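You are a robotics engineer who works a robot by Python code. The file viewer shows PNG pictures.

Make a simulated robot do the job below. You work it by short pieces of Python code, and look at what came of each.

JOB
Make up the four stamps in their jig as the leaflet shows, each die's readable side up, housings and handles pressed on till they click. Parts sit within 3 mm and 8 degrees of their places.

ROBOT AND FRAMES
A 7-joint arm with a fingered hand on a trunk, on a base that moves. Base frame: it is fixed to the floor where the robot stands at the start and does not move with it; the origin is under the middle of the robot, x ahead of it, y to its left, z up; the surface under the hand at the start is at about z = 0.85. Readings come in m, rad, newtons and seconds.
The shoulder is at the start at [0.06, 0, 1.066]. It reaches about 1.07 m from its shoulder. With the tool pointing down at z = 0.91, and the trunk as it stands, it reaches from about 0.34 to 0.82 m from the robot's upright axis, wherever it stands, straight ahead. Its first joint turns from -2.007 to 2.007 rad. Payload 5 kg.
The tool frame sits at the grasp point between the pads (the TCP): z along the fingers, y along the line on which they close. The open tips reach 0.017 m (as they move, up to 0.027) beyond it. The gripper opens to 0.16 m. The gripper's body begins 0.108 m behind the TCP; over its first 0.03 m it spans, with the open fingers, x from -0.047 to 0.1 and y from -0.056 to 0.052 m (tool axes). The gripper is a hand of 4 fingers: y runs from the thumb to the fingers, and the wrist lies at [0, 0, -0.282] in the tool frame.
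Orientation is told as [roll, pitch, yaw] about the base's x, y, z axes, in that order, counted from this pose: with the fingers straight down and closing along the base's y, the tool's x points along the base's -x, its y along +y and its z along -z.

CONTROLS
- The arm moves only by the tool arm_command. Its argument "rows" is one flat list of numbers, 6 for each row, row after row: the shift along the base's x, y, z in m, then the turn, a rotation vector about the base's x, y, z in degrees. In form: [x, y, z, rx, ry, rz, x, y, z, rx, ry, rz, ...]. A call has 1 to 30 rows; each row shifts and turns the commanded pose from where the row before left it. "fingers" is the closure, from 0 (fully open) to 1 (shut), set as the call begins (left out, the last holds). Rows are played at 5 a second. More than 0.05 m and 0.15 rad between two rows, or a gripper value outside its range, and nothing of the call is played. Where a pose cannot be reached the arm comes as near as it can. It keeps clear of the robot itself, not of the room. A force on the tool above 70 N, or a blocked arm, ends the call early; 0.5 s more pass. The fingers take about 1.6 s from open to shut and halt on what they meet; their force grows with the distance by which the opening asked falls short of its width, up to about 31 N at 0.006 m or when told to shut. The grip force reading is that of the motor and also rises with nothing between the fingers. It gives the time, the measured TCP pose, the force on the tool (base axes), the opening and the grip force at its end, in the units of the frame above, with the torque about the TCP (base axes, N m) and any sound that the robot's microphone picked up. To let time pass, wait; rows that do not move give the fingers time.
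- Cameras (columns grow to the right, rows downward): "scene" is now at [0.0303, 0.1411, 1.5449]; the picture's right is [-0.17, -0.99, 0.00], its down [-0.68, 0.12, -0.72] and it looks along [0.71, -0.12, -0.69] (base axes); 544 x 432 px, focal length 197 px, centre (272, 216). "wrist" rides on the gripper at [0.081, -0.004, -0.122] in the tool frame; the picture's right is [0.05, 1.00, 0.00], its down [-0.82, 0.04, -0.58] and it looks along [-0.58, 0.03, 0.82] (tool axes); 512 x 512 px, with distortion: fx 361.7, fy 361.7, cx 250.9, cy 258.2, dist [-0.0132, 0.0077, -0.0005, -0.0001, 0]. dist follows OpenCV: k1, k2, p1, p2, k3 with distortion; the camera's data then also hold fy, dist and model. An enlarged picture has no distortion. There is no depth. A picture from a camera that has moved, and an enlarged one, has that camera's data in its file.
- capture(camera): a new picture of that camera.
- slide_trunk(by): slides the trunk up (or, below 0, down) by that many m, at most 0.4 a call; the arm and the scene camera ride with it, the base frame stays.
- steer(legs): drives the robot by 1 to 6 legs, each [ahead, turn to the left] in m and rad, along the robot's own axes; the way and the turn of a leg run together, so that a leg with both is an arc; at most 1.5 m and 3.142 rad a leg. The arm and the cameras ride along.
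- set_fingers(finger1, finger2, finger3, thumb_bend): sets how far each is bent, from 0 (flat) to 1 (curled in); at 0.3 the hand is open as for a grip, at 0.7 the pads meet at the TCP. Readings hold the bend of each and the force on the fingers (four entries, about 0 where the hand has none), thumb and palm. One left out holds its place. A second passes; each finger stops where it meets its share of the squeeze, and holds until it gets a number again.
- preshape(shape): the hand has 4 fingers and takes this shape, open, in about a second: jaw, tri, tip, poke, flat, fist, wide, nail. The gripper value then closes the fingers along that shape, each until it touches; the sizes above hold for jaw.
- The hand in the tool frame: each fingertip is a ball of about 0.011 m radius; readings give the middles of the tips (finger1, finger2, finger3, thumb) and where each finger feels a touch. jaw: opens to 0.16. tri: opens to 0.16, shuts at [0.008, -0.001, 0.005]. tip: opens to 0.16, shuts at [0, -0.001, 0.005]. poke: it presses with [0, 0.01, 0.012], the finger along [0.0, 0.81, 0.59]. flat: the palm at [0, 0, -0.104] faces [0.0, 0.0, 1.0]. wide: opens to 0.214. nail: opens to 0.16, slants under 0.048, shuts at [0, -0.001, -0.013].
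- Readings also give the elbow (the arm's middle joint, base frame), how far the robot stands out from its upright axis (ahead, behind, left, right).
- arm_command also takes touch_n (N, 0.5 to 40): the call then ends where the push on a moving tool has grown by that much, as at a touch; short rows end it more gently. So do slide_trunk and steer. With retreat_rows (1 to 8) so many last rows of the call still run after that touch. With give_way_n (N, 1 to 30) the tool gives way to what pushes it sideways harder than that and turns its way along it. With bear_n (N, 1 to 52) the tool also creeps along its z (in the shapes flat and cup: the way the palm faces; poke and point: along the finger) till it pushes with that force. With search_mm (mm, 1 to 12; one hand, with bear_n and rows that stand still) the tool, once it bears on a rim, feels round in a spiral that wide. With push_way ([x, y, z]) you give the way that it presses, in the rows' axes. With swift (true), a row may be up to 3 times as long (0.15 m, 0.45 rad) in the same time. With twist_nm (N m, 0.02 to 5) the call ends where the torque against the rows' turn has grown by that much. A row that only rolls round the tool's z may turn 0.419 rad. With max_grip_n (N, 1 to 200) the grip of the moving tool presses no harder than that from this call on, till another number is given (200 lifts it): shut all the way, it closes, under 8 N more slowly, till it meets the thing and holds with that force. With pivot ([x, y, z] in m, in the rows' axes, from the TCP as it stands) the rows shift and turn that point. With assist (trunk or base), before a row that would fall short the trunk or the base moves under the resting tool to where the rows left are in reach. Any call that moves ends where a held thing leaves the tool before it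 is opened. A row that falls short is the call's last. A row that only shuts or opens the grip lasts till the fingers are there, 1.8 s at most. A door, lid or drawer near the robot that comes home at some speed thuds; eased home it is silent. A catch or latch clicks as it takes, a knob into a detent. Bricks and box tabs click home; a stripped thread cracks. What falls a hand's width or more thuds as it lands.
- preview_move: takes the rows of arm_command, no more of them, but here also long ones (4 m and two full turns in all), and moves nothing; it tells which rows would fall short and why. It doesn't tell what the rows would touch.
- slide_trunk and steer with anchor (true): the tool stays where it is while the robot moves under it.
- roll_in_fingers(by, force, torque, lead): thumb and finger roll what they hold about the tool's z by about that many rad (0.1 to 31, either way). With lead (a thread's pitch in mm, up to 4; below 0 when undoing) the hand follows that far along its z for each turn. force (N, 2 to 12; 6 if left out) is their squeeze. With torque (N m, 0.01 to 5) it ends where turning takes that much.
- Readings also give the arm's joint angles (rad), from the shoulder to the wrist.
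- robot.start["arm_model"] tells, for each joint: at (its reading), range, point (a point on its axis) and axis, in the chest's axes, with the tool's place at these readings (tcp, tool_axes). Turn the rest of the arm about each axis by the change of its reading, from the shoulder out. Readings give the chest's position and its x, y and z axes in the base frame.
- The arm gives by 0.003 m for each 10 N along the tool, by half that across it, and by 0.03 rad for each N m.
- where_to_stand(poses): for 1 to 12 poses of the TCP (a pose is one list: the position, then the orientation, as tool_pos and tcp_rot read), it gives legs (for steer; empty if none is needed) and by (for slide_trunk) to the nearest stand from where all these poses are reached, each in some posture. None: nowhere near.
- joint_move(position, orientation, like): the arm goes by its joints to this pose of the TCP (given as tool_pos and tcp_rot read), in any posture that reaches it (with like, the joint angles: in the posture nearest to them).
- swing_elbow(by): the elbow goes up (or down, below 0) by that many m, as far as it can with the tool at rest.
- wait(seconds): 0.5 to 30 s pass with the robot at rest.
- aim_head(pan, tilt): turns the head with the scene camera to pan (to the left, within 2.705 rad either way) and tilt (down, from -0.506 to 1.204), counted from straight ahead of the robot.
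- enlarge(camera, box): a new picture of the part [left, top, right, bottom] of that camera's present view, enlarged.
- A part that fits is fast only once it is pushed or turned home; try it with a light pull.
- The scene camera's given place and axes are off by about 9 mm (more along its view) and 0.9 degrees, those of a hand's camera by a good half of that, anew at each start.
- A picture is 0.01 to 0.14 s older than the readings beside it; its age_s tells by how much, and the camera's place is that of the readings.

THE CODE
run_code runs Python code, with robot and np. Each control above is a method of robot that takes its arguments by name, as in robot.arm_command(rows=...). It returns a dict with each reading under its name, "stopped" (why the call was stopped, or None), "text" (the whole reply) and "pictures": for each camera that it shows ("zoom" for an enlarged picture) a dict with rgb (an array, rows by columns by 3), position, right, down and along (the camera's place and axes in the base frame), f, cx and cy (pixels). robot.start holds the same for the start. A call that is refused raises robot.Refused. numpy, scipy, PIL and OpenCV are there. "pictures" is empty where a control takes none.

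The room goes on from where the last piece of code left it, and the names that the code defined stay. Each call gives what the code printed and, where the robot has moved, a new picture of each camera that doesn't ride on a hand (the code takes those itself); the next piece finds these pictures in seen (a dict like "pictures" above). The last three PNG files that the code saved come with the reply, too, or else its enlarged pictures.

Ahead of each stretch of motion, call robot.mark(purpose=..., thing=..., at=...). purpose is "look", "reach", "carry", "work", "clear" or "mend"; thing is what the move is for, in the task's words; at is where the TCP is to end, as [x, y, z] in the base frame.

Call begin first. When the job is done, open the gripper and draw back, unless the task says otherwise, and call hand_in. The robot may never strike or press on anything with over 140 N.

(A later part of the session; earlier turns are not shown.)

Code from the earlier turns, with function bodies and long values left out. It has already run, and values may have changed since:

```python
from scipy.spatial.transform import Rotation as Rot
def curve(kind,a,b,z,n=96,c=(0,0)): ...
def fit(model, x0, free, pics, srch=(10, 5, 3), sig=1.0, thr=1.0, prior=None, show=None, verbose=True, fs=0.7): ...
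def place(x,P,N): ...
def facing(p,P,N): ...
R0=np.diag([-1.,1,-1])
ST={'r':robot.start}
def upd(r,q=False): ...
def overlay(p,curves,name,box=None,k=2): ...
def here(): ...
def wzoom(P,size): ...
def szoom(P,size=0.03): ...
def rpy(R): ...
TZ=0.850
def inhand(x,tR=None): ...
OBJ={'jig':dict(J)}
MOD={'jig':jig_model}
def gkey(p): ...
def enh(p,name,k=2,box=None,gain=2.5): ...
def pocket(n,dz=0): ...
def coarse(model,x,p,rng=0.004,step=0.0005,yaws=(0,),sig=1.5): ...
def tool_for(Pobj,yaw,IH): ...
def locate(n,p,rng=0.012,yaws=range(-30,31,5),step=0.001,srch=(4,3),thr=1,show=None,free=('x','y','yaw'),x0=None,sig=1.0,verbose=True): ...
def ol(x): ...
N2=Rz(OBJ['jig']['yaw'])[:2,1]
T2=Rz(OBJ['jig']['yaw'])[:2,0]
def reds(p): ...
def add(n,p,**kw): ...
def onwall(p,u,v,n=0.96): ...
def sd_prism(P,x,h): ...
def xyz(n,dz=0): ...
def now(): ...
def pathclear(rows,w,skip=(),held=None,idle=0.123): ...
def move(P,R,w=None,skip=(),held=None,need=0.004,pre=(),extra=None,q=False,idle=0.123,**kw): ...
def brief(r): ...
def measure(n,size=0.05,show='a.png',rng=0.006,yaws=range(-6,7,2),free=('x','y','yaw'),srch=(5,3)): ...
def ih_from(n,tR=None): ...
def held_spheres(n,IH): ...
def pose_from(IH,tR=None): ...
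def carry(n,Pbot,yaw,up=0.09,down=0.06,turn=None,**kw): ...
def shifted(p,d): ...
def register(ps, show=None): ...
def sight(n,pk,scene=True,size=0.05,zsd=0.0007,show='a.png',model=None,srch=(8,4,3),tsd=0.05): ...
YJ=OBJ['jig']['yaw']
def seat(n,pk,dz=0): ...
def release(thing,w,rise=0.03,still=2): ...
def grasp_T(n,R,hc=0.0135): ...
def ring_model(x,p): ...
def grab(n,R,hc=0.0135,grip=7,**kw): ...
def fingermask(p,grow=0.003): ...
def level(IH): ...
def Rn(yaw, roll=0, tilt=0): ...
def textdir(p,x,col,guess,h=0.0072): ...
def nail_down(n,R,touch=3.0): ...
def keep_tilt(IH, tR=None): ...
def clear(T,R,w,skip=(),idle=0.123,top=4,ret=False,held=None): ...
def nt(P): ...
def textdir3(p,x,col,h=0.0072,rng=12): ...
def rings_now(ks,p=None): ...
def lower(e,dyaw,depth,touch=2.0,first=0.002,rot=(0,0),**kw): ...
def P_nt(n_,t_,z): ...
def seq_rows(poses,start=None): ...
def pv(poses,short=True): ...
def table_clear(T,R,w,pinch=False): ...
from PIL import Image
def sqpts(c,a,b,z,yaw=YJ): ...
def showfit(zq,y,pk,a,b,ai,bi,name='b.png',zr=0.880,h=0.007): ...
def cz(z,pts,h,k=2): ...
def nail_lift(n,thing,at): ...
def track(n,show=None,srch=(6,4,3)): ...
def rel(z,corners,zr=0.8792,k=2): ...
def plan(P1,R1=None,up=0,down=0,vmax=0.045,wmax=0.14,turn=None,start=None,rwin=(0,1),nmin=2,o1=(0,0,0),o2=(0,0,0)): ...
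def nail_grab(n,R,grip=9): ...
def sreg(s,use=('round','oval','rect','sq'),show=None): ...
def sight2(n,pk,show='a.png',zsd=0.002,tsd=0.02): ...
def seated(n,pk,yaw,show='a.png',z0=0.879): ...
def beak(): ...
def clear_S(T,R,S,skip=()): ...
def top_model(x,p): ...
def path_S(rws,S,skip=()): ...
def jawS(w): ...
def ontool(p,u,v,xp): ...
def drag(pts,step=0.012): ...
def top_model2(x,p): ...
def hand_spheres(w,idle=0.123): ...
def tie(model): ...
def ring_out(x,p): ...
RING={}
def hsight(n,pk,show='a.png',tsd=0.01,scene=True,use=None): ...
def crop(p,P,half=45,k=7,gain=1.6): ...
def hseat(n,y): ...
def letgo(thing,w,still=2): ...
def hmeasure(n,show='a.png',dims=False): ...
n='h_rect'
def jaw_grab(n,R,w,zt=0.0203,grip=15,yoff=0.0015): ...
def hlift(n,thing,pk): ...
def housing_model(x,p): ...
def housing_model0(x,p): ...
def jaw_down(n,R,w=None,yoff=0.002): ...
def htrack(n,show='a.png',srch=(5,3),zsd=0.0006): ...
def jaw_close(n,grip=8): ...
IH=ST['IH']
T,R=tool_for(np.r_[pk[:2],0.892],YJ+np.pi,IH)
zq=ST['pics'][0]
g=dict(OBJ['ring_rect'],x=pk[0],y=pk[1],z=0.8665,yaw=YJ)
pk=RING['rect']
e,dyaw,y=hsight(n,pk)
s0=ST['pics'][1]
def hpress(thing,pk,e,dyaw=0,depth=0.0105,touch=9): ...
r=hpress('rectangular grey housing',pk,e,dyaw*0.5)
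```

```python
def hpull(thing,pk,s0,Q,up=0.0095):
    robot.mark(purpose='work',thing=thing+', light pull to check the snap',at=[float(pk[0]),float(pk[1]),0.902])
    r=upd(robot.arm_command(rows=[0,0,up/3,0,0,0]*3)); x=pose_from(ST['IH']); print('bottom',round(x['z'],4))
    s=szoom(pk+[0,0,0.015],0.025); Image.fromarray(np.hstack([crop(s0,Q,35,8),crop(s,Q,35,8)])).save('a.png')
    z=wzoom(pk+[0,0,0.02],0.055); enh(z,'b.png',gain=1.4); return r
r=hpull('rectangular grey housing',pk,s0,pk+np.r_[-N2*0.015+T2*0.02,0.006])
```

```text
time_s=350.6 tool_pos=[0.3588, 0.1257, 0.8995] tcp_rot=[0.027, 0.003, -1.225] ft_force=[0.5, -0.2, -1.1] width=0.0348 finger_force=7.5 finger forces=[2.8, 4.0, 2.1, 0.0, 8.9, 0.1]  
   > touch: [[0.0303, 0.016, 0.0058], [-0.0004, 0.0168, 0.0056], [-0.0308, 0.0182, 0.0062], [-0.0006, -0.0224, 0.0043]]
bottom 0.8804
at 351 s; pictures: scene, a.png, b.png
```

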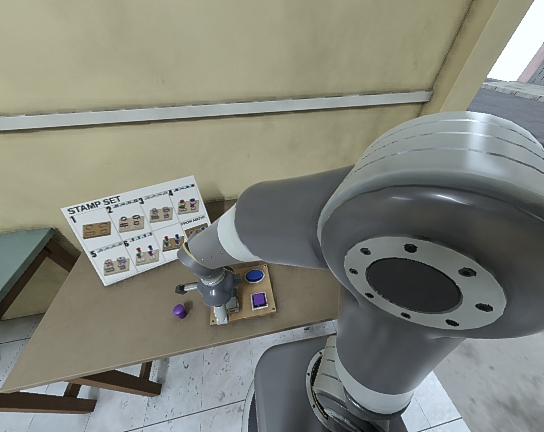

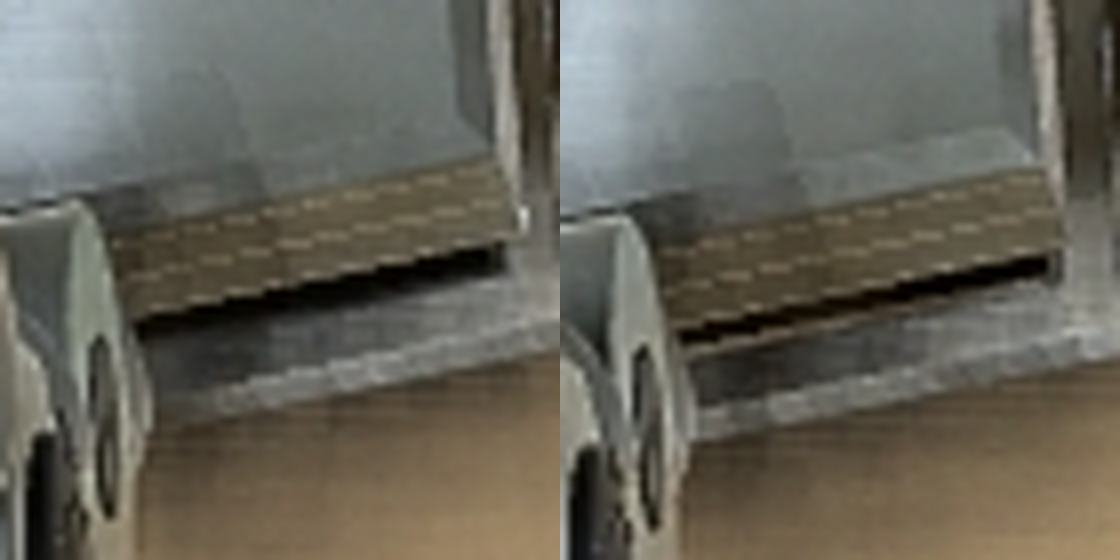

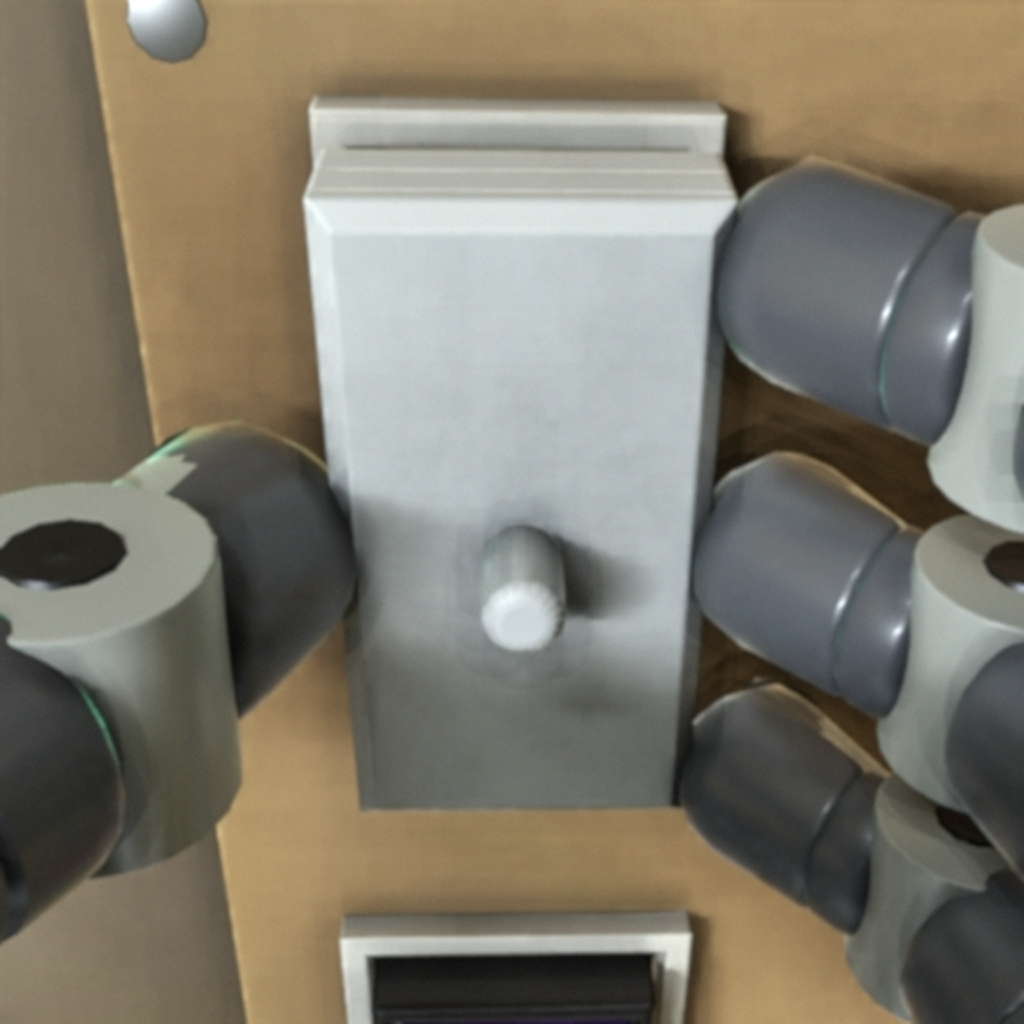

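```python
im=np.array(Image.open('a.png')); print('gap before',im[280:292,360:400].reshape(-1,3).mean(0).round(),'after',im[288:300,880:920].reshape(-1,3).mean(0).round())
def hback(thing,pk):
    robot.mark(purpose='work',thing=thing+', setting it back in its rim',at=[float(pk[0]),float(pk[1]),0.8945])
    r=upd(robot.arm_command(rows=[0,0,-0.002,0,0,0]*3+[0,0,-0.001,0,0,0]*2,touch_n=4)); x=pose_from(ST['IH']); print('bottom',round(x['z'],4)); return x
x=hback('rectangular stamp',pk); assert x['z']<0.8768
hseat(n,dict(x=pk[0],y=pk[1],yaw=YJ))
r=letgo('rectangular grey housing',0.052)
prevn=n; n='h_oval'; yd=np.degrees(OBJ[n]['yaw']); Rg=Rn(yd,1.0,0)
clear(xyz(n,0.019),Rg,0.064,skip=[n])
robot.mark(purpose='reach',thing='oval grey housing',at=xyz(n,0.02).tolist())
r=move(xyz(n,0.038),Rg,skip=[n,prevn,'pad_rect','ring_rect','die_rect'],pre=[0,0,0.006,0,0,0, 0,0,0.012,0,0,0],up=0.08,down=0.09,rwin=(0.1,0.9),need=0.004)
y=hmeasure(n,dims=True); enh(ST['z'],'b.png',gain=1.3)
s=szoom(RING['rect']+[0,0,0.012],0.03); enh(s,'c.png',gain=1.2)
```

```text
gap before [11. 10.  7.] after [15.  8.  4.]
time_s=352.1 tool_pos=[0.3601, 0.1257, 0.8943] tcp_rot=[0.027, 0.003, -1.225] ft_force=[-0.3, -0.6, 1.5] width=0.0348 finger_force=8.1 finger forces=[2.9, 4.1, 1.9, 0.1, 9.1, 0.0] STOP: stopped in row 5: the force on the tool changed by as much as was aske
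   > touch: [[0.0302, 0.016, 0.0051], [0.0, 0.0172, 0.0065], [-0.0308, 0.0164, 0.0057], [0.0002, -0.0221, 0.0045]]
bottom 0.8748
time_s=353.5 tool_pos=[0.3601, 0.1258, 0.8939] tcp_rot=[0.027, 0.003, -1.225] ft_force=[-0.3, -1.1, 0.3] width=0.0517 finger_force=0.0 finger forces=[0.0, 0.1, 0.1, 0.0, 0.0, 0.0]  
   > mean force: [0.17, -0.16, 0.59]
clear: wall 40, h_sq 57, handle blue 151, handle green 236
19 rows, path clear: h_round 10, jig 11, pad_round 16
time_s=357.7 tool_pos=[0.9506, -0.1317, 0.8883] tcp_rot=[0.015, 0.002, -0.92] ft_force=[0.6, -0.8, -0.2] width=0.0517 finger_force=0.0 finger forces=[0.0, 0.0, 0.0, 0.0, 0.0, 0.0]  
{'x': 0.9497, 'y': -0.1317, 'yaw': -0.9553, 'a': 0.0353, 'b': 0.0253} n 78 med 0.2 inl 1.0
shift [-0.7  0.5] -2.2
at 358 s; pictures: scene, a.png, b.png, c.png
```

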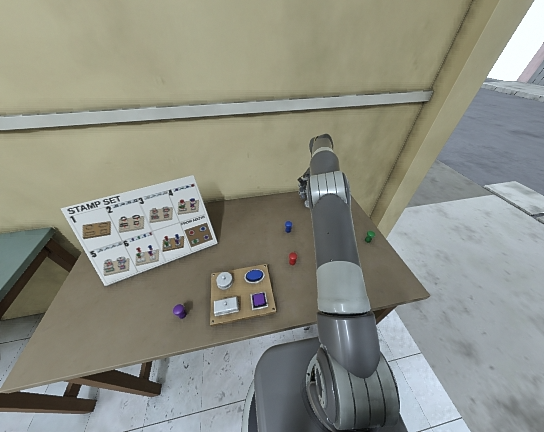

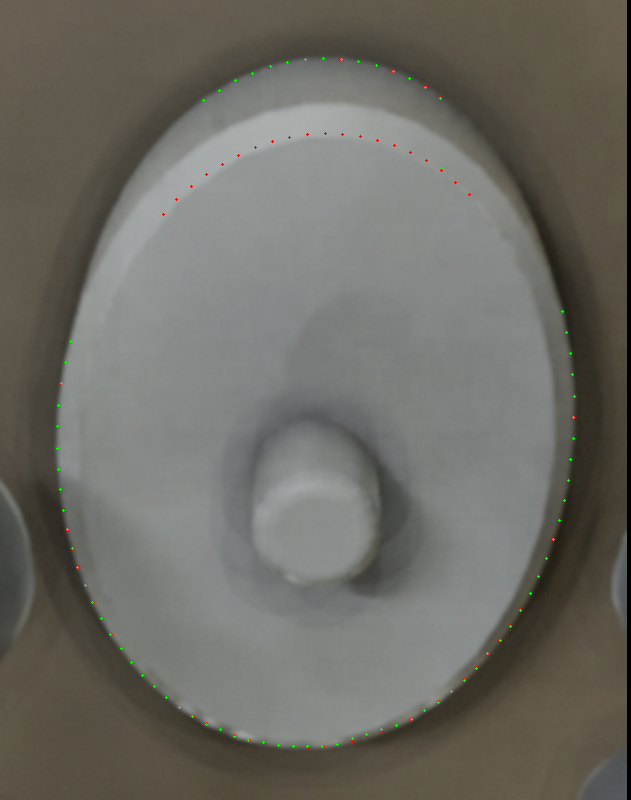

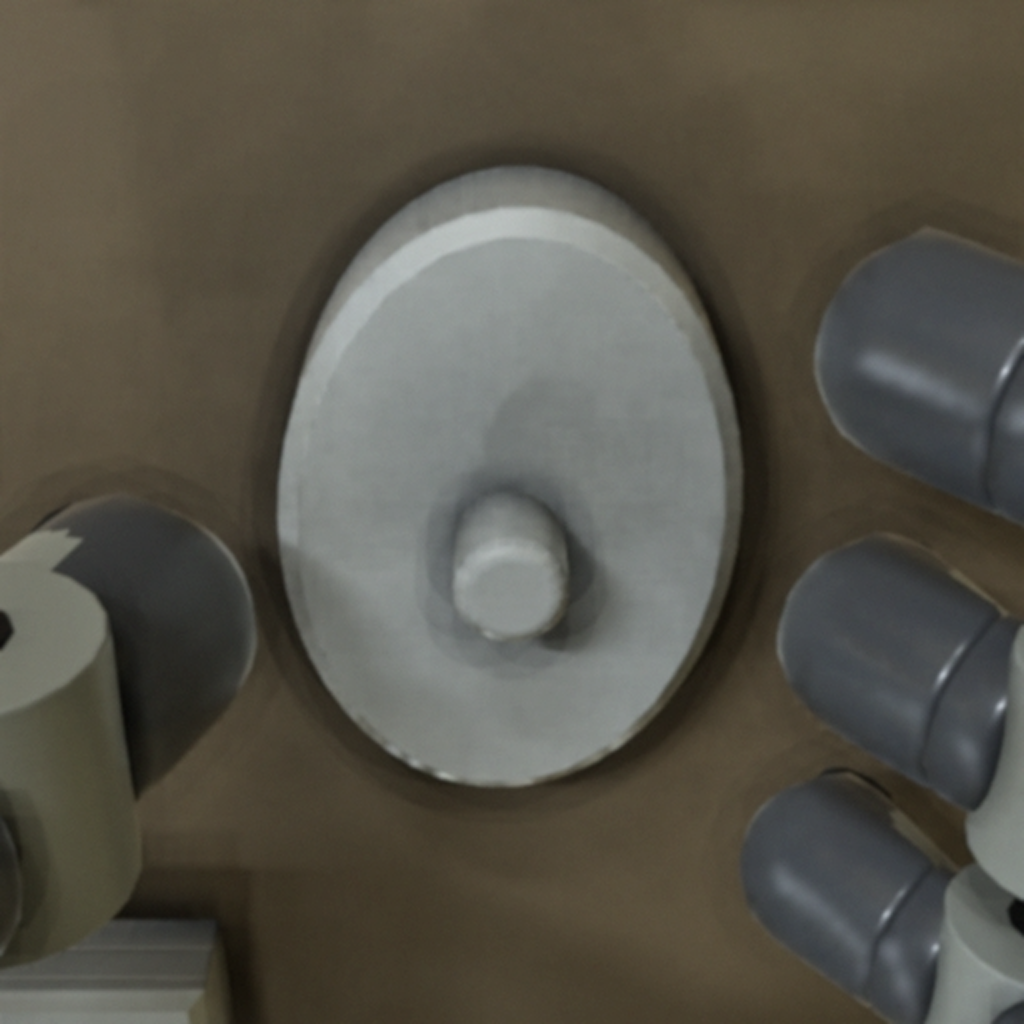

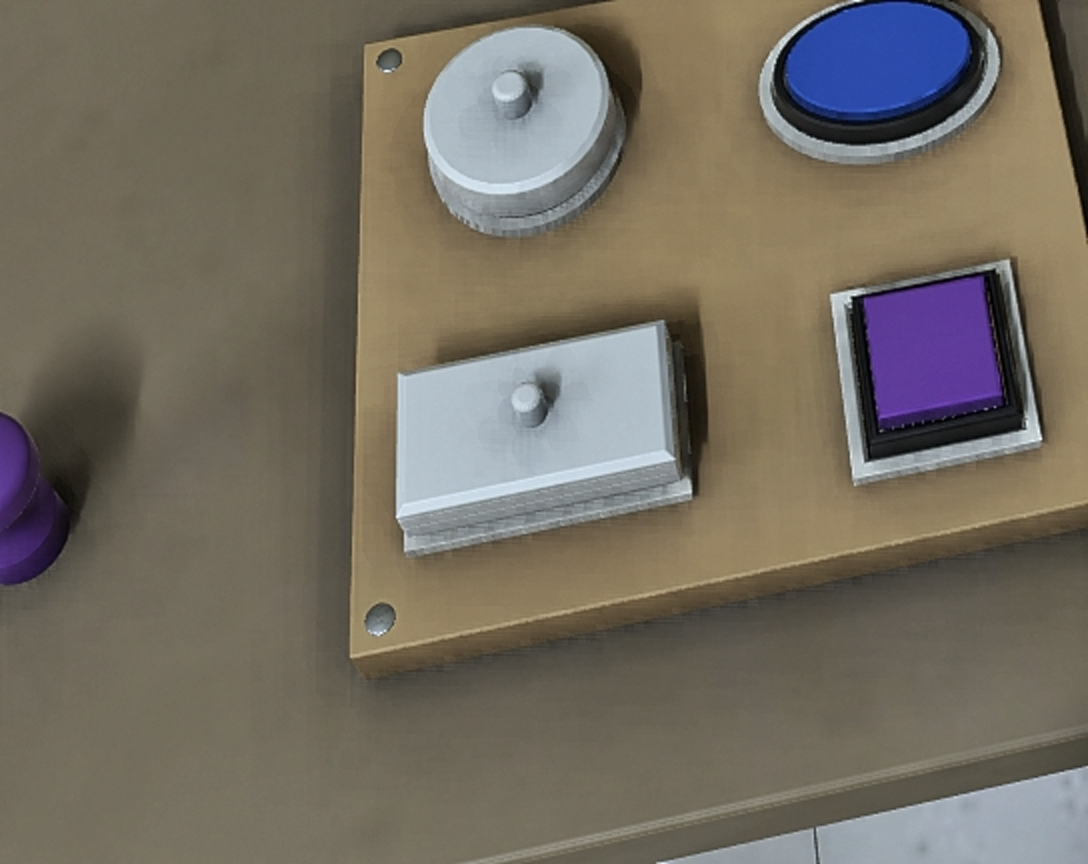

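```python
Rg=Rn(np.degrees(OBJ[n]['yaw']),1.0,0)
r=jaw_down(n,Rg,0.065); assert now()[0][2]<TZ+0.0215
r=jaw_close(n); y=htrack(n,'b.png')
y=hlift(n,'oval grey housing',RING['oval'])
```

```text
time_s=360.1 tool_pos=[0.9503, -0.1305, 0.8679] tcp_rot=[0.015, -0.004, -0.958] ft_force=[-0.4, -0.6, 1.1] width=0.0642 finger_force=0.1 finger forces=[0.1, 0.0, 0.1, 0.1, 0.7, 0.0] STOP: stopped in row 9: the force on the tool changed by as much as was aske
   > touch: [-, -, -, [0.0072, -0.051, 0.0172]]
at mm [ 1.5  0.3 18.7]
time_s=362.0 tool_pos=[0.95, -0.1307, 0.8681] tcp_rot=[0.015, -0.004, -0.958] ft_force=[0.3, -0.1, 0.7] width=0.0409 finger_force=8.0 finger forces=[1.6, 1.4, 1.3, 0.0, 5.5, 0.0]  
   > mean force: [-0.06, 0.01, 0.98]
   > touch: [[0.0239, 0.0146, 0.007], [-0.0012, 0.022, 0.006], [-0.0258, 0.0151, 0.0063], [0.0, -0.032, 0.0083]]
[[0.0295, 0.0212, 0.0068], [-0.0002, 0.0312, 0.0059], [-0.03, 0.0235, 0.0059], [-0.0004, -0.0388, 0.0041]]
{'x': 0.9475, 'y': -0.1358, 'z': 0.8489, 'rx': -0.1682, 'ry': 0.0946, 'yaw': -0.8276} n 71 med 0.38 inl 0.87
in hand [-1.1 -5.8 20.7] rot [-11.4  -2.9   7.7]
time_s=363.0 tool_pos=[0.9499, -0.1287, 0.8838] tcp_rot=[0.017, -0.008, -0.957] ft_force=[-0.6, -0.1, 0.0] width=0.0398 finger_force=8.6 finger forces=[2.3, 2.3, 2.4, 0.0, 6.9, 0.0]  
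   > touch: [[0.0242, 0.0151, 0.0065], [-0.0013, 0.0227, 0.006], [-0.0257, 0.0151, 0.0055], [-0.001, -0.0281, 0.0047]]
[[0.0295, 0.0212, 0.0068], [-0.0002, 0.0312, 0.0059], [-0.03, 0.0235, 0.0059], [-0.0003, -0.0378, 0.0035]]
{'x': 0.949, 'y': -0.134, 'z': 0.8631, 'rx': -0.1559, 'ry': 0.0596, 'yaw': -0.8706} n 63 med 0.47 inl 0.86
in hand [-1.5 -4.9 21. ] rot [-9.4 -4.1  5.2]
at 363 s; pictures: scene, b.png, a.png
```

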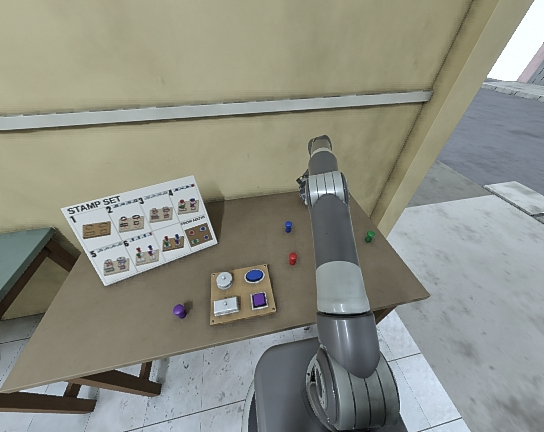

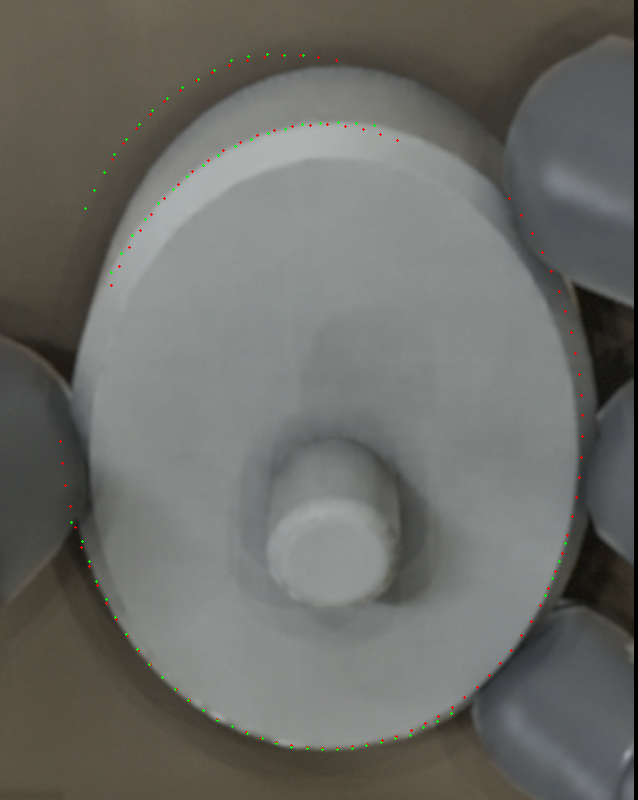

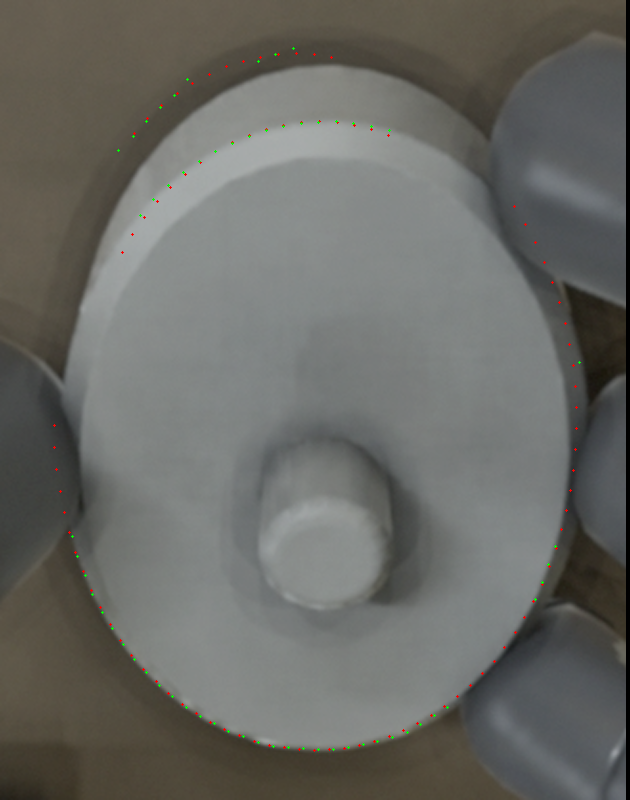

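```python
def housing_model0(x,p):
    k,a,b,h,c=x['k'],x['a'],x['b'],x['h'],x['c']; m=96
    Pt,N=place(x,*curve(k,a,b,h,m)); Pb,_=place(x,*curve(k,a,b,0,m)); f=facing(p,Pt,N)
    Pf,Nf=place(x,*curve(k,a-c,b-c,h+c,m))
    return [(Pt,N,x.get('sg',-1),f<0.0),(Pb,N,x.get('sb',-1),(f>0.2)&x.get('bot',True)),(Pf,Nf,0,f>0.15),(Pt,N,0,f>0.2)]
for nm in ('h_rect','h_sq','h_oval','h_round'): MOD[nm]=housing_model0
def htrack(n,show='a.png',srch=(6,4,3),zsd=0.0004,o=None):
    o0,Ro=ST['IH']; o=o0.copy() if o is None else np.array(o)
    x0=dict(OBJ[n],**pose_from((o,Ro),here()),sg=-1,sb=-1); z=fingermask(wzoom([x0['x'],x0['y'],x0['z']+0.008],OBJ[n]['a']+0.018),0.001)
    rnd=x0['k']=='e' and abs(x0['a']-x0['b'])<0.001
    x1=coarse(lambda x,p:MOD[n](x,p)[:2],x0,z,0.003,0.0005,(0,) if rnd else (-2,0,2))
    y=fit(MOD[n],x1,['x','y','z','rx','ry']+([] if rnd else ['yaw']),[z],srch=srch,thr=0.7,show=show,prior={'z':(x0['z'],zsd),'rx':(x0['rx'],0.008),'ry':(x0['ry'],0.008)}); ST['IH']=inhand(y); ST['z']=z; return y
ST['IH']=(np.array([0,-0.0027,0.019]),R0.T@Rot.from_euler('xyz',[-1.0,0,0],degrees=True).as_matrix())
y=htrack(n)
```

```text
{'x': 0.9501, 'y': -0.1324, 'z': 0.8653, 'rx': -0.0014, 'ry': 0.0207, 'yaw': -0.9484} n 99 med 0.28 inl 0.95
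in hand [-0.9 -2.9 18.8] rot [-2.1  1.   0.3]
at 363 s; pictures: a.png
```

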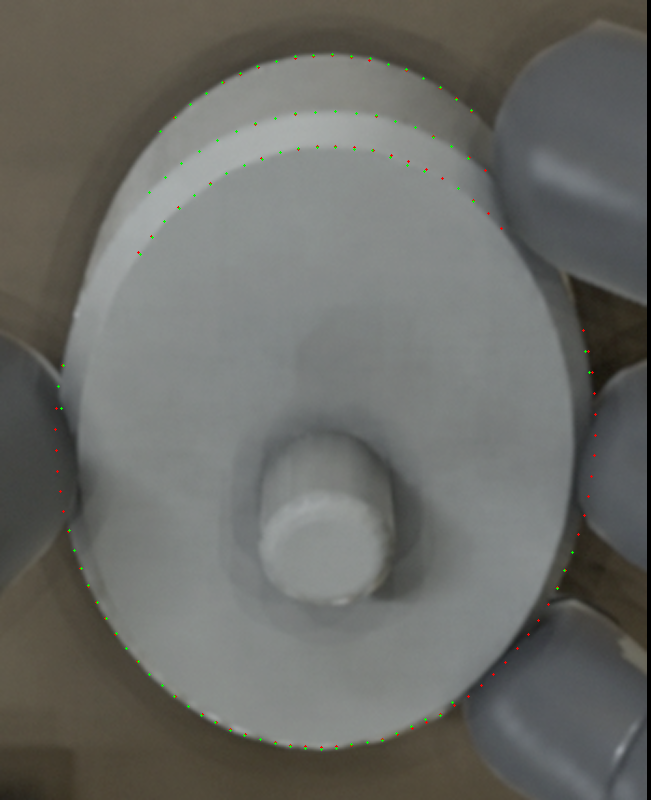

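```python
ST['IH']=IH=(ST['IH'][0],R0.T@Rot.from_euler('xyz',[-1.4,0.4,0.2],degrees=True).as_matrix())
RING['oval']=pocket('oval')+np.r_[-N2*0.0007,0]; pk=RING['oval']
T,R=tool_for(np.r_[pk[:2],0.892],YJ,IH); print(T,np.degrees(rpy(R)))
r=move(T,R,skip=[n],held=held_spheres(n,IH),up=0.08,down=0.04,vmax=0.036,need=0.003,rwin=(0.1,0.85))
print(r['fingertips'])
assert not r['stopped']
ST['use']=['oval']
e,dyaw,y=hsight(n,pk,tsd=0.02); zq=ST['pics'][0]
g=dict(OBJ['ring_oval'],x=pk[0],y=pk[1],z=0.8665,yaw=YJ)
overlay(zq,[place(g,*curve('e',0.0315,0.0215,0.0132,96))[0],place(dict(g,x=pocket('oval')[0],y=pocket('oval')[1]),*curve('e',0.0371,0.0271,0.0056,96))[0]],'c.png')
```

```text
[0.48123179 0.0616022  0.91087955] [  1.40142103  -0.39499161 -69.12070288]
17 rows, path clear: pad_oval 6, ring_oval 11, die_oval 17
time_s=366.7 tool_pos=[0.4816, 0.0615, 0.9097] tcp_rot=[0.017, -0.005, -1.209] ft_force=[0.2, -0.3, -0.9] width=0.0398 finger_force=8.2 finger forces=[2.3, 2.3, 2.5, 0.0, 6.8, 0.1]  
   > touch: [[0.024, 0.0143, 0.0066], [-0.0017, 0.0228, 0.0064], [-0.0262, 0.0153, 0.0059], [-0.0011, -0.0274, 0.0042]]
[[0.0295, 0.0212, 0.0068], [-0.0002, 0.0312, 0.0059], [-0.03, 0.0235, 0.0059], [-0.0003, -0.0378, 0.0035]]
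register mm [-0.6 -0.2 -0.3] n 52 med 0.41 | read-cam [ 0.5  0.3 -0.6]
{'x': 0.4787, 'y': 0.0592, 'z': 0.8911, 'rx': -0.0001, 'ry': 0.0286, 'yaw': -1.1935} n 87 med 0.39 inl 0.92
wrist n,t 0.81 -0.36 bottom 0.8911
scene register mm [-0.  0.  0.] n 194 med 0.22
{'x': 0.4786, 'y': 0.0589, 'z': 0.8906, 'yaw': -1.1985} n 176 med 0.4 inl 0.88
stereo n,t 0.93 -0.56 bottom 0.8906
dyaw -0.24 tilt [-0.   1.6]
at 367 s; pictures: scene, a.png, c.png
```

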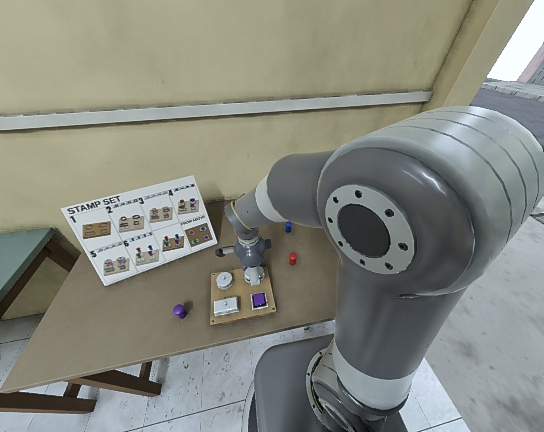

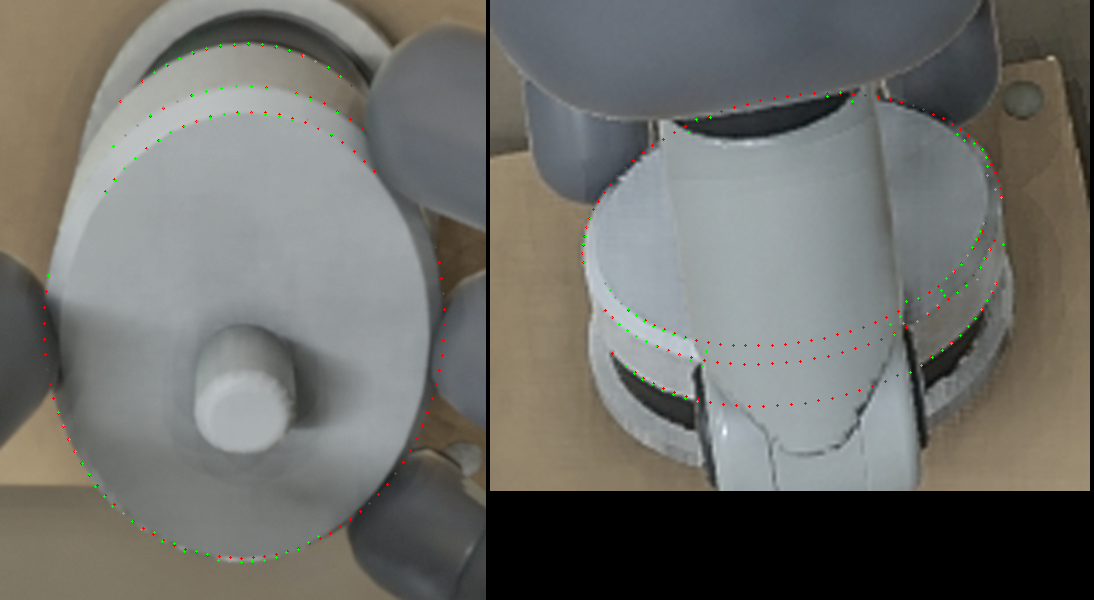

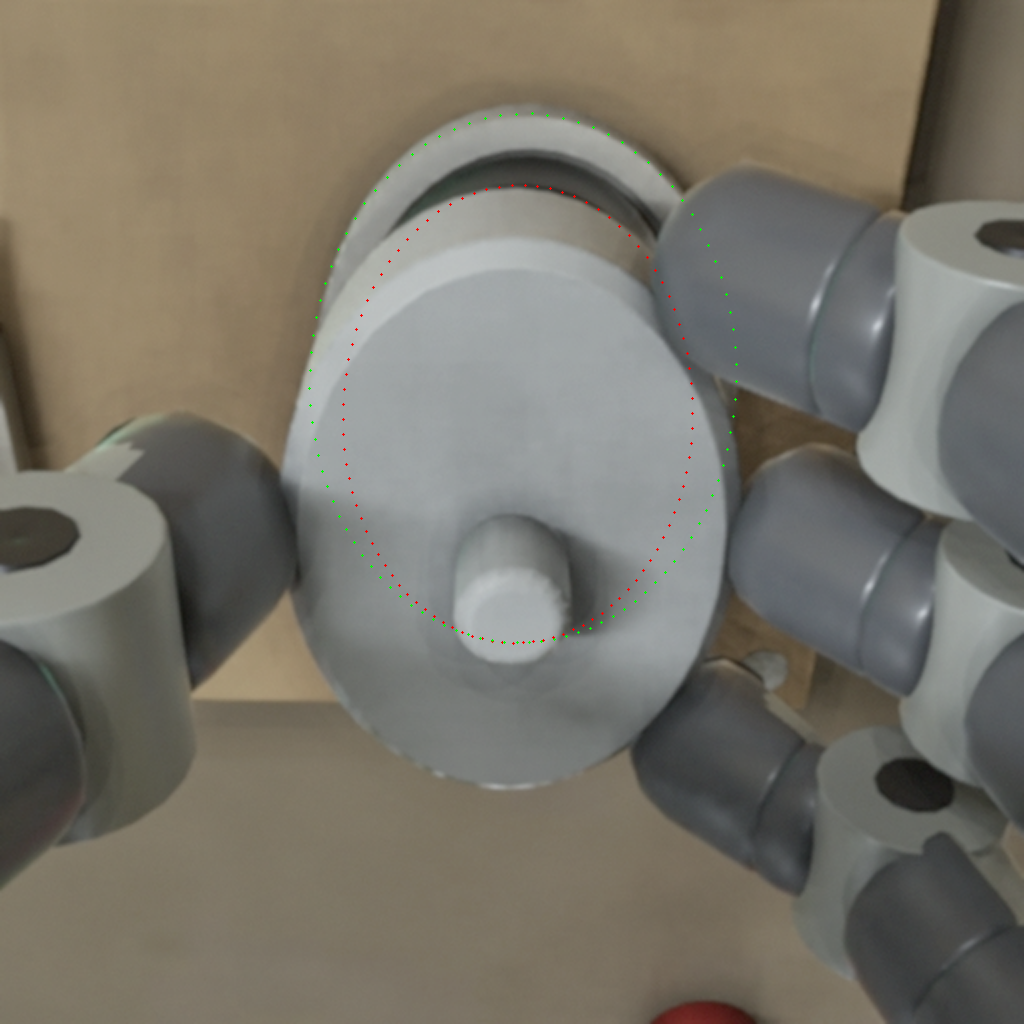

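```python
ST['IH']=inhand(y,ST['tR'])
r=lower(e-[0.00033,0],dyaw,0.0082,touch=3.5,rot=(0,-0.017))
e,dyaw,y=hsight(n,pk,tsd=0.015); enh(ST['pics'][0],'c.png',gain=1.2); s0=ST['pics'][1]
```

```text
in hand [-1.1 -2.8 19.4] rot [-2.5  1.   0.5]
time_s=368.0 tool_pos=[0.4819, 0.061, 0.901] tcp_rot=[0.038, -0.011, -1.214] ft_force=[0.0, 1.0, 0.1] width=0.0398 finger_force=8.1 finger forces=[2.4, 2.3, 2.4, 0.1, 6.8, 0.1]  
   > touch: [[0.0239, 0.0148, 0.0068], [-0.0014, 0.0234, 0.0064], [-0.0258, 0.0154, 0.0057], [-0.0013, -0.0278, 0.0038]]
part at {'x': 0.4804, 'y': 0.0592, 'z': 0.8815, 'yaw': -1.2037, 'rx': 0.0051, 'ry': 0.0066}
register mm [-0.5  0.2  0.1] n 51 med 0.39 | read-cam [ 0.1 -0.2  0.1]
{'x': 0.4798, 'y': 0.0594, 'z': 0.8815, 'rx': 0.0059, 'ry': 0.0066, 'yaw': -1.2072} n 87 med 0.45 inl 0.97
wrist n,t -0.3 -0.52 bottom 0.8815
scene register mm [0.1 0.1 0. ] n 208 med 0.25
{'x': 0.4798, 'y': 0.0597, 'z': 0.8821, 'yaw': -1.1992} n 169 med 0.33 inl 0.92
stereo n,t -0.39 -0.3 bottom 0.8821
dyaw -0.2 tilt [0.3 0.4]
at 368 s; pictures: scene, a.png, c.png
```

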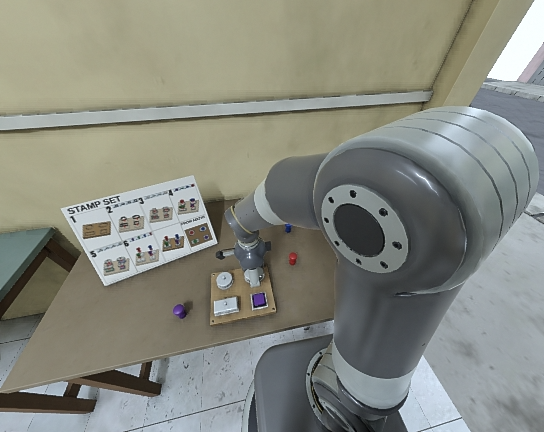

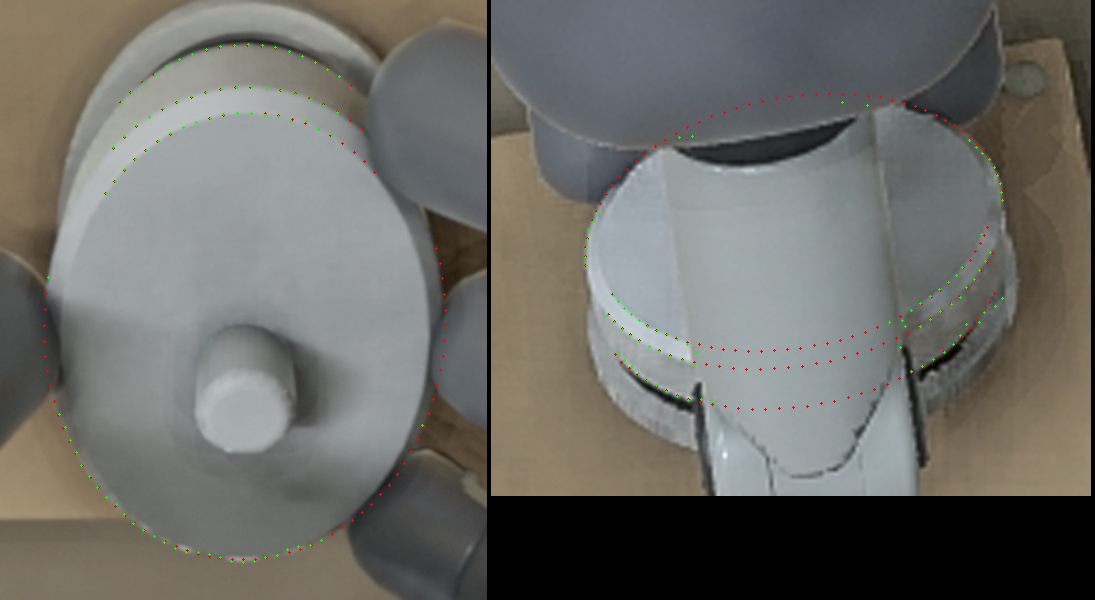

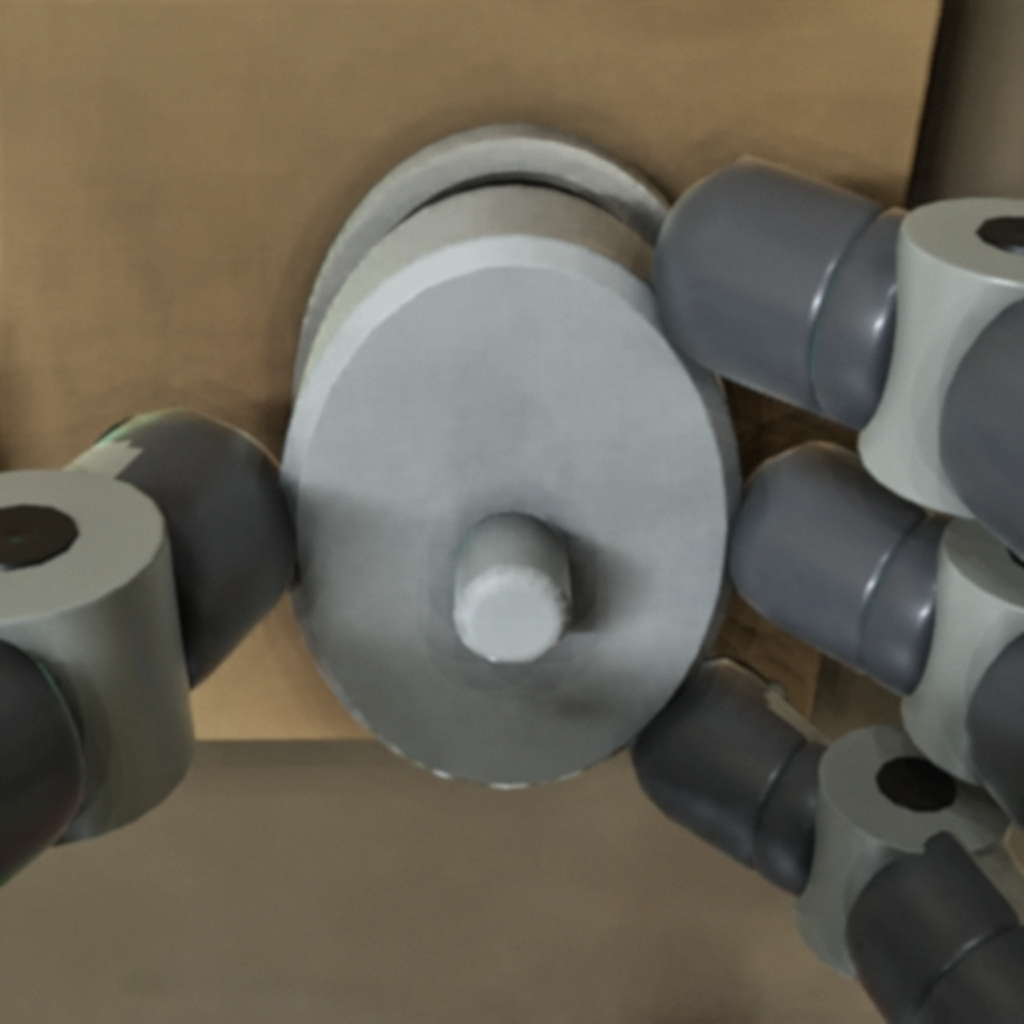

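```python
r=hpress('oval grey housing',pk,e,0.0)
if 'snap' in r['text']:
    r=hpull('oval grey housing',pk,s0,pk+np.r_[-N2*0.017-T2*0.018,0.006],up=0.0102)
```

```text
time_s=370.4 tool_pos=[0.481, 0.0626, 0.8946] tcp_rot=[0.038, -0.011, -1.214] ft_force=[-0.2, 0.4, 3.2] width=0.0399 finger_force=8.4 finger forces=[2.6, 2.6, 3.1, 0.0, 7.8, 0.0] STOP: stopped in row 8: the force on the tool changed by as much as was aske
   > touch: [[0.0237, 0.0149, 0.0068], [0.0002, 0.0225, 0.0054], [-0.0264, 0.0159, 0.0057], [-0.0009, -0.0283, 0.0044]]
   > heard: snap
bottom 0.8752 [[0.0295, 0.0212, 0.0068], [-0.0002, 0.0312, 0.0059], [-0.03, 0.0235, 0.0059], [-0.0003, -0.0378, 0.0035]]
time_s=371.3 tool_pos=[0.4811, 0.063, 0.9029] tcp_rot=[0.04, -0.011, -1.214] ft_force=[-0.6, -0.1, 0.1] width=0.0399 finger_force=7.5 finger forces=[2.6, 2.6, 2.9, 0.1, 7.4, 0.0]  
   > touch: [[0.0238, 0.0143, 0.0071], [-0.0013, 0.0229, 0.0058], [-0.0266, 0.0149, 0.006], [-0.0011, -0.0276, 0.004]]
bottom 0.8838
at 371 s; pictures: scene, a.png, b.png
```

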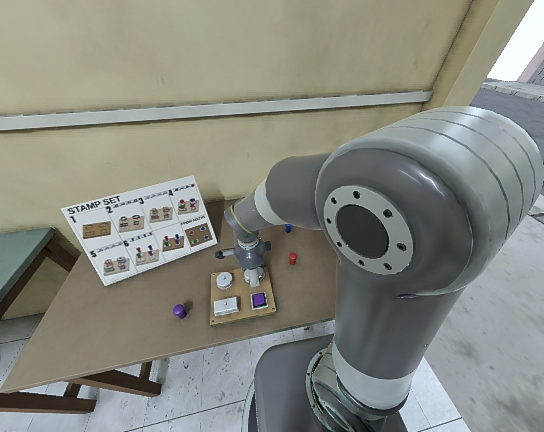

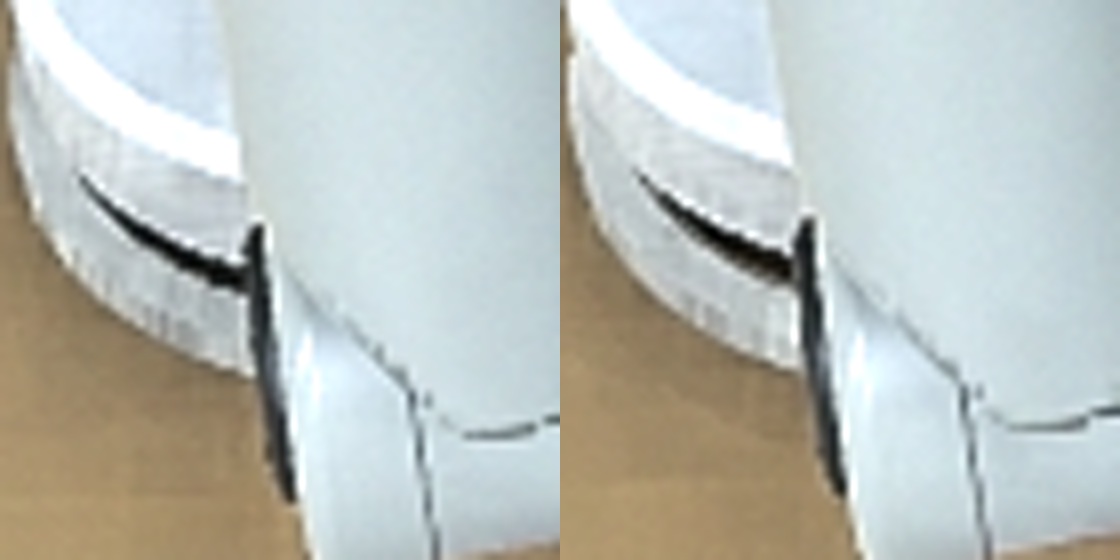

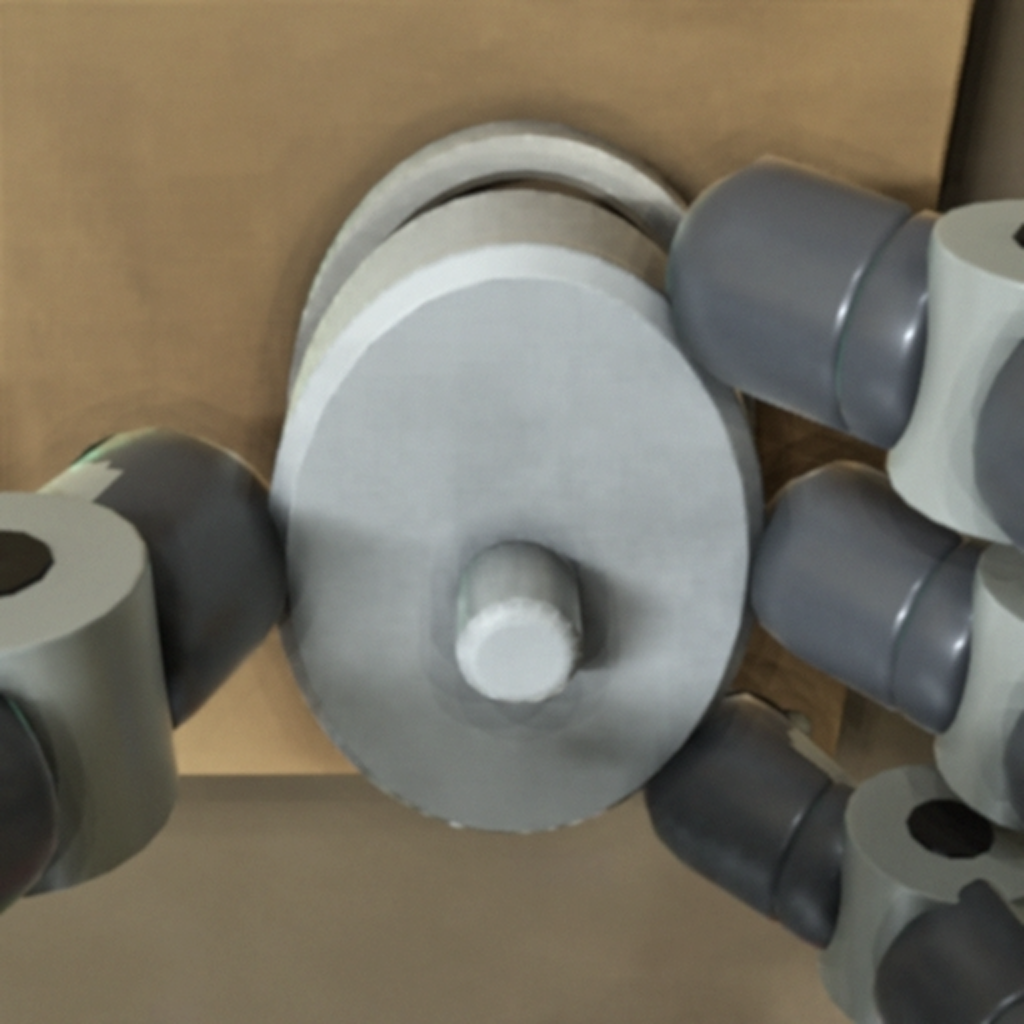

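```python
def hback(thing,k_):
    pk=pocket(k_); e,dyaw,y=hsight(n,pk,tsd=0.015,show='a.png'); d=y['z']-0.8752+0.0015
    robot.mark(purpose='work',thing=thing+', setting it back in its rim',at=[float(pk[0]),float(pk[1]),0.8945])
    k=int(np.ceil((d-0.001)/0.002))
    r=upd(robot.arm_command(rows=[float(v) for v in [e[0],e[1],-0.001,0,0,0]+[0,0,-(d-0.001)/k,0,0,0]*k],touch_n=4)); x=pose_from(ST['IH']); print('bottom',round(x['z'],4)); return x
x=hback('oval stamp','oval'); assert x['z']<0.8768
pk=pocket('oval'); hseat(n,dict(x=pk[0],y=pk[1],yaw=YJ))
r=letgo('oval grey housing',0.064)
prevn=n; n='h_sq'; yd=np.degrees(OBJ[n]['yaw']); Rg=Rn(yd-90,1.0,0)
clear(xyz(n,0.019),Rg,0.064,skip=[n])
robot.mark(purpose='reach',thing='square grey housing',at=xyz(n,0.02).tolist())
r=move(xyz(n,0.038),Rg,skip=[n,prevn,'pad_oval','ring_oval','die_oval'],pre=[0,0,0.006,0,0,0, 0,0,0.012,0,0,0],up=0.07,down=0.08,rwin=(0.1,0.9),need=0.004)
y=hmeasure(n,dims=True); enh(ST['z'],'b.png',gain=1.3)
s=szoom(RING['oval']+[0,0,0.012],0.03); enh(s,'c.png',gain=1.2)
```

```text
register mm [-0.5  0.5 -0.4] n 48 med 0.46 | read-cam [-0.2  1.7 -0.8]
{'x': 0.4794, 'y': 0.0601, 'z': 0.8846, 'rx': 0.016, 'ry': 0.0069, 'yaw': -1.2024} n 86 med 0.34 inl 0.95
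wrist n,t 0.47 0.23 bottom 0.8846
scene register mm [0.  0.1 0. ] n 199 med 0.21
{'x': 0.4794, 'y': 0.0601, 'z': 0.8846, 'yaw': -1.2008} n 168 med 0.31 inl 0.92
stereo n,t 0.48 0.23 bottom 0.8846
dyaw -0.11 tilt [0.9 0.4]
time_s=372.8 tool_pos=[0.4813, 0.0621, 0.8935] tcp_rot=[0.038, -0.011, -1.214] ft_force=[0.3, 0.3, 3.1] width=0.0403 finger_force=8.5 finger forces=[2.5, 2.8, 2.9, 0.0, 7.0, 0.1]  
   > touch: [[0.0246, 0.0151, 0.007], [-0.0009, 0.023, 0.0054], [-0.0258, 0.0145, 0.0055], [-0.0009, -0.0283, 0.0044]]
bottom 0.875
time_s=374.1 tool_pos=[0.4818, 0.0632, 0.8919] tcp_rot=[0.038, -0.011, -1.214] ft_force=[0.6, 0.8, -0.2] width=0.0647 finger_force=0.0 finger forces=[0.0, 0.0, 0.0, 0.0, 0.1, 0.1]  
   > mean force: [0.2, 0.14, 1.18]
clear: wall 73, handle green 162, handle blue 203, handle red 324
18 rows, path clear: jig 8, ring_sq 16, pad_sq 17
time_s=378.1 tool_pos=[0.9588, -0.246, 0.8874] tcp_rot=[0.016, 0.007, -0.901] ft_force=[-0.2, -0.7, 0.3] width=0.0646 finger_force=0.1 finger forces=[0.0, 0.0, 0.0, 0.0, 0.0, 0.0]  
{'x': 0.9572, 'y': -0.2475, 'yaw': 0.6784, 'a': 0.0245, 'b': 0.0245} n 144 med 0.17 inl 0.83
shift [-1.2 -0.4] 0.3
at 378 s; pictures: scene, a.png, b.png, c.png
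```

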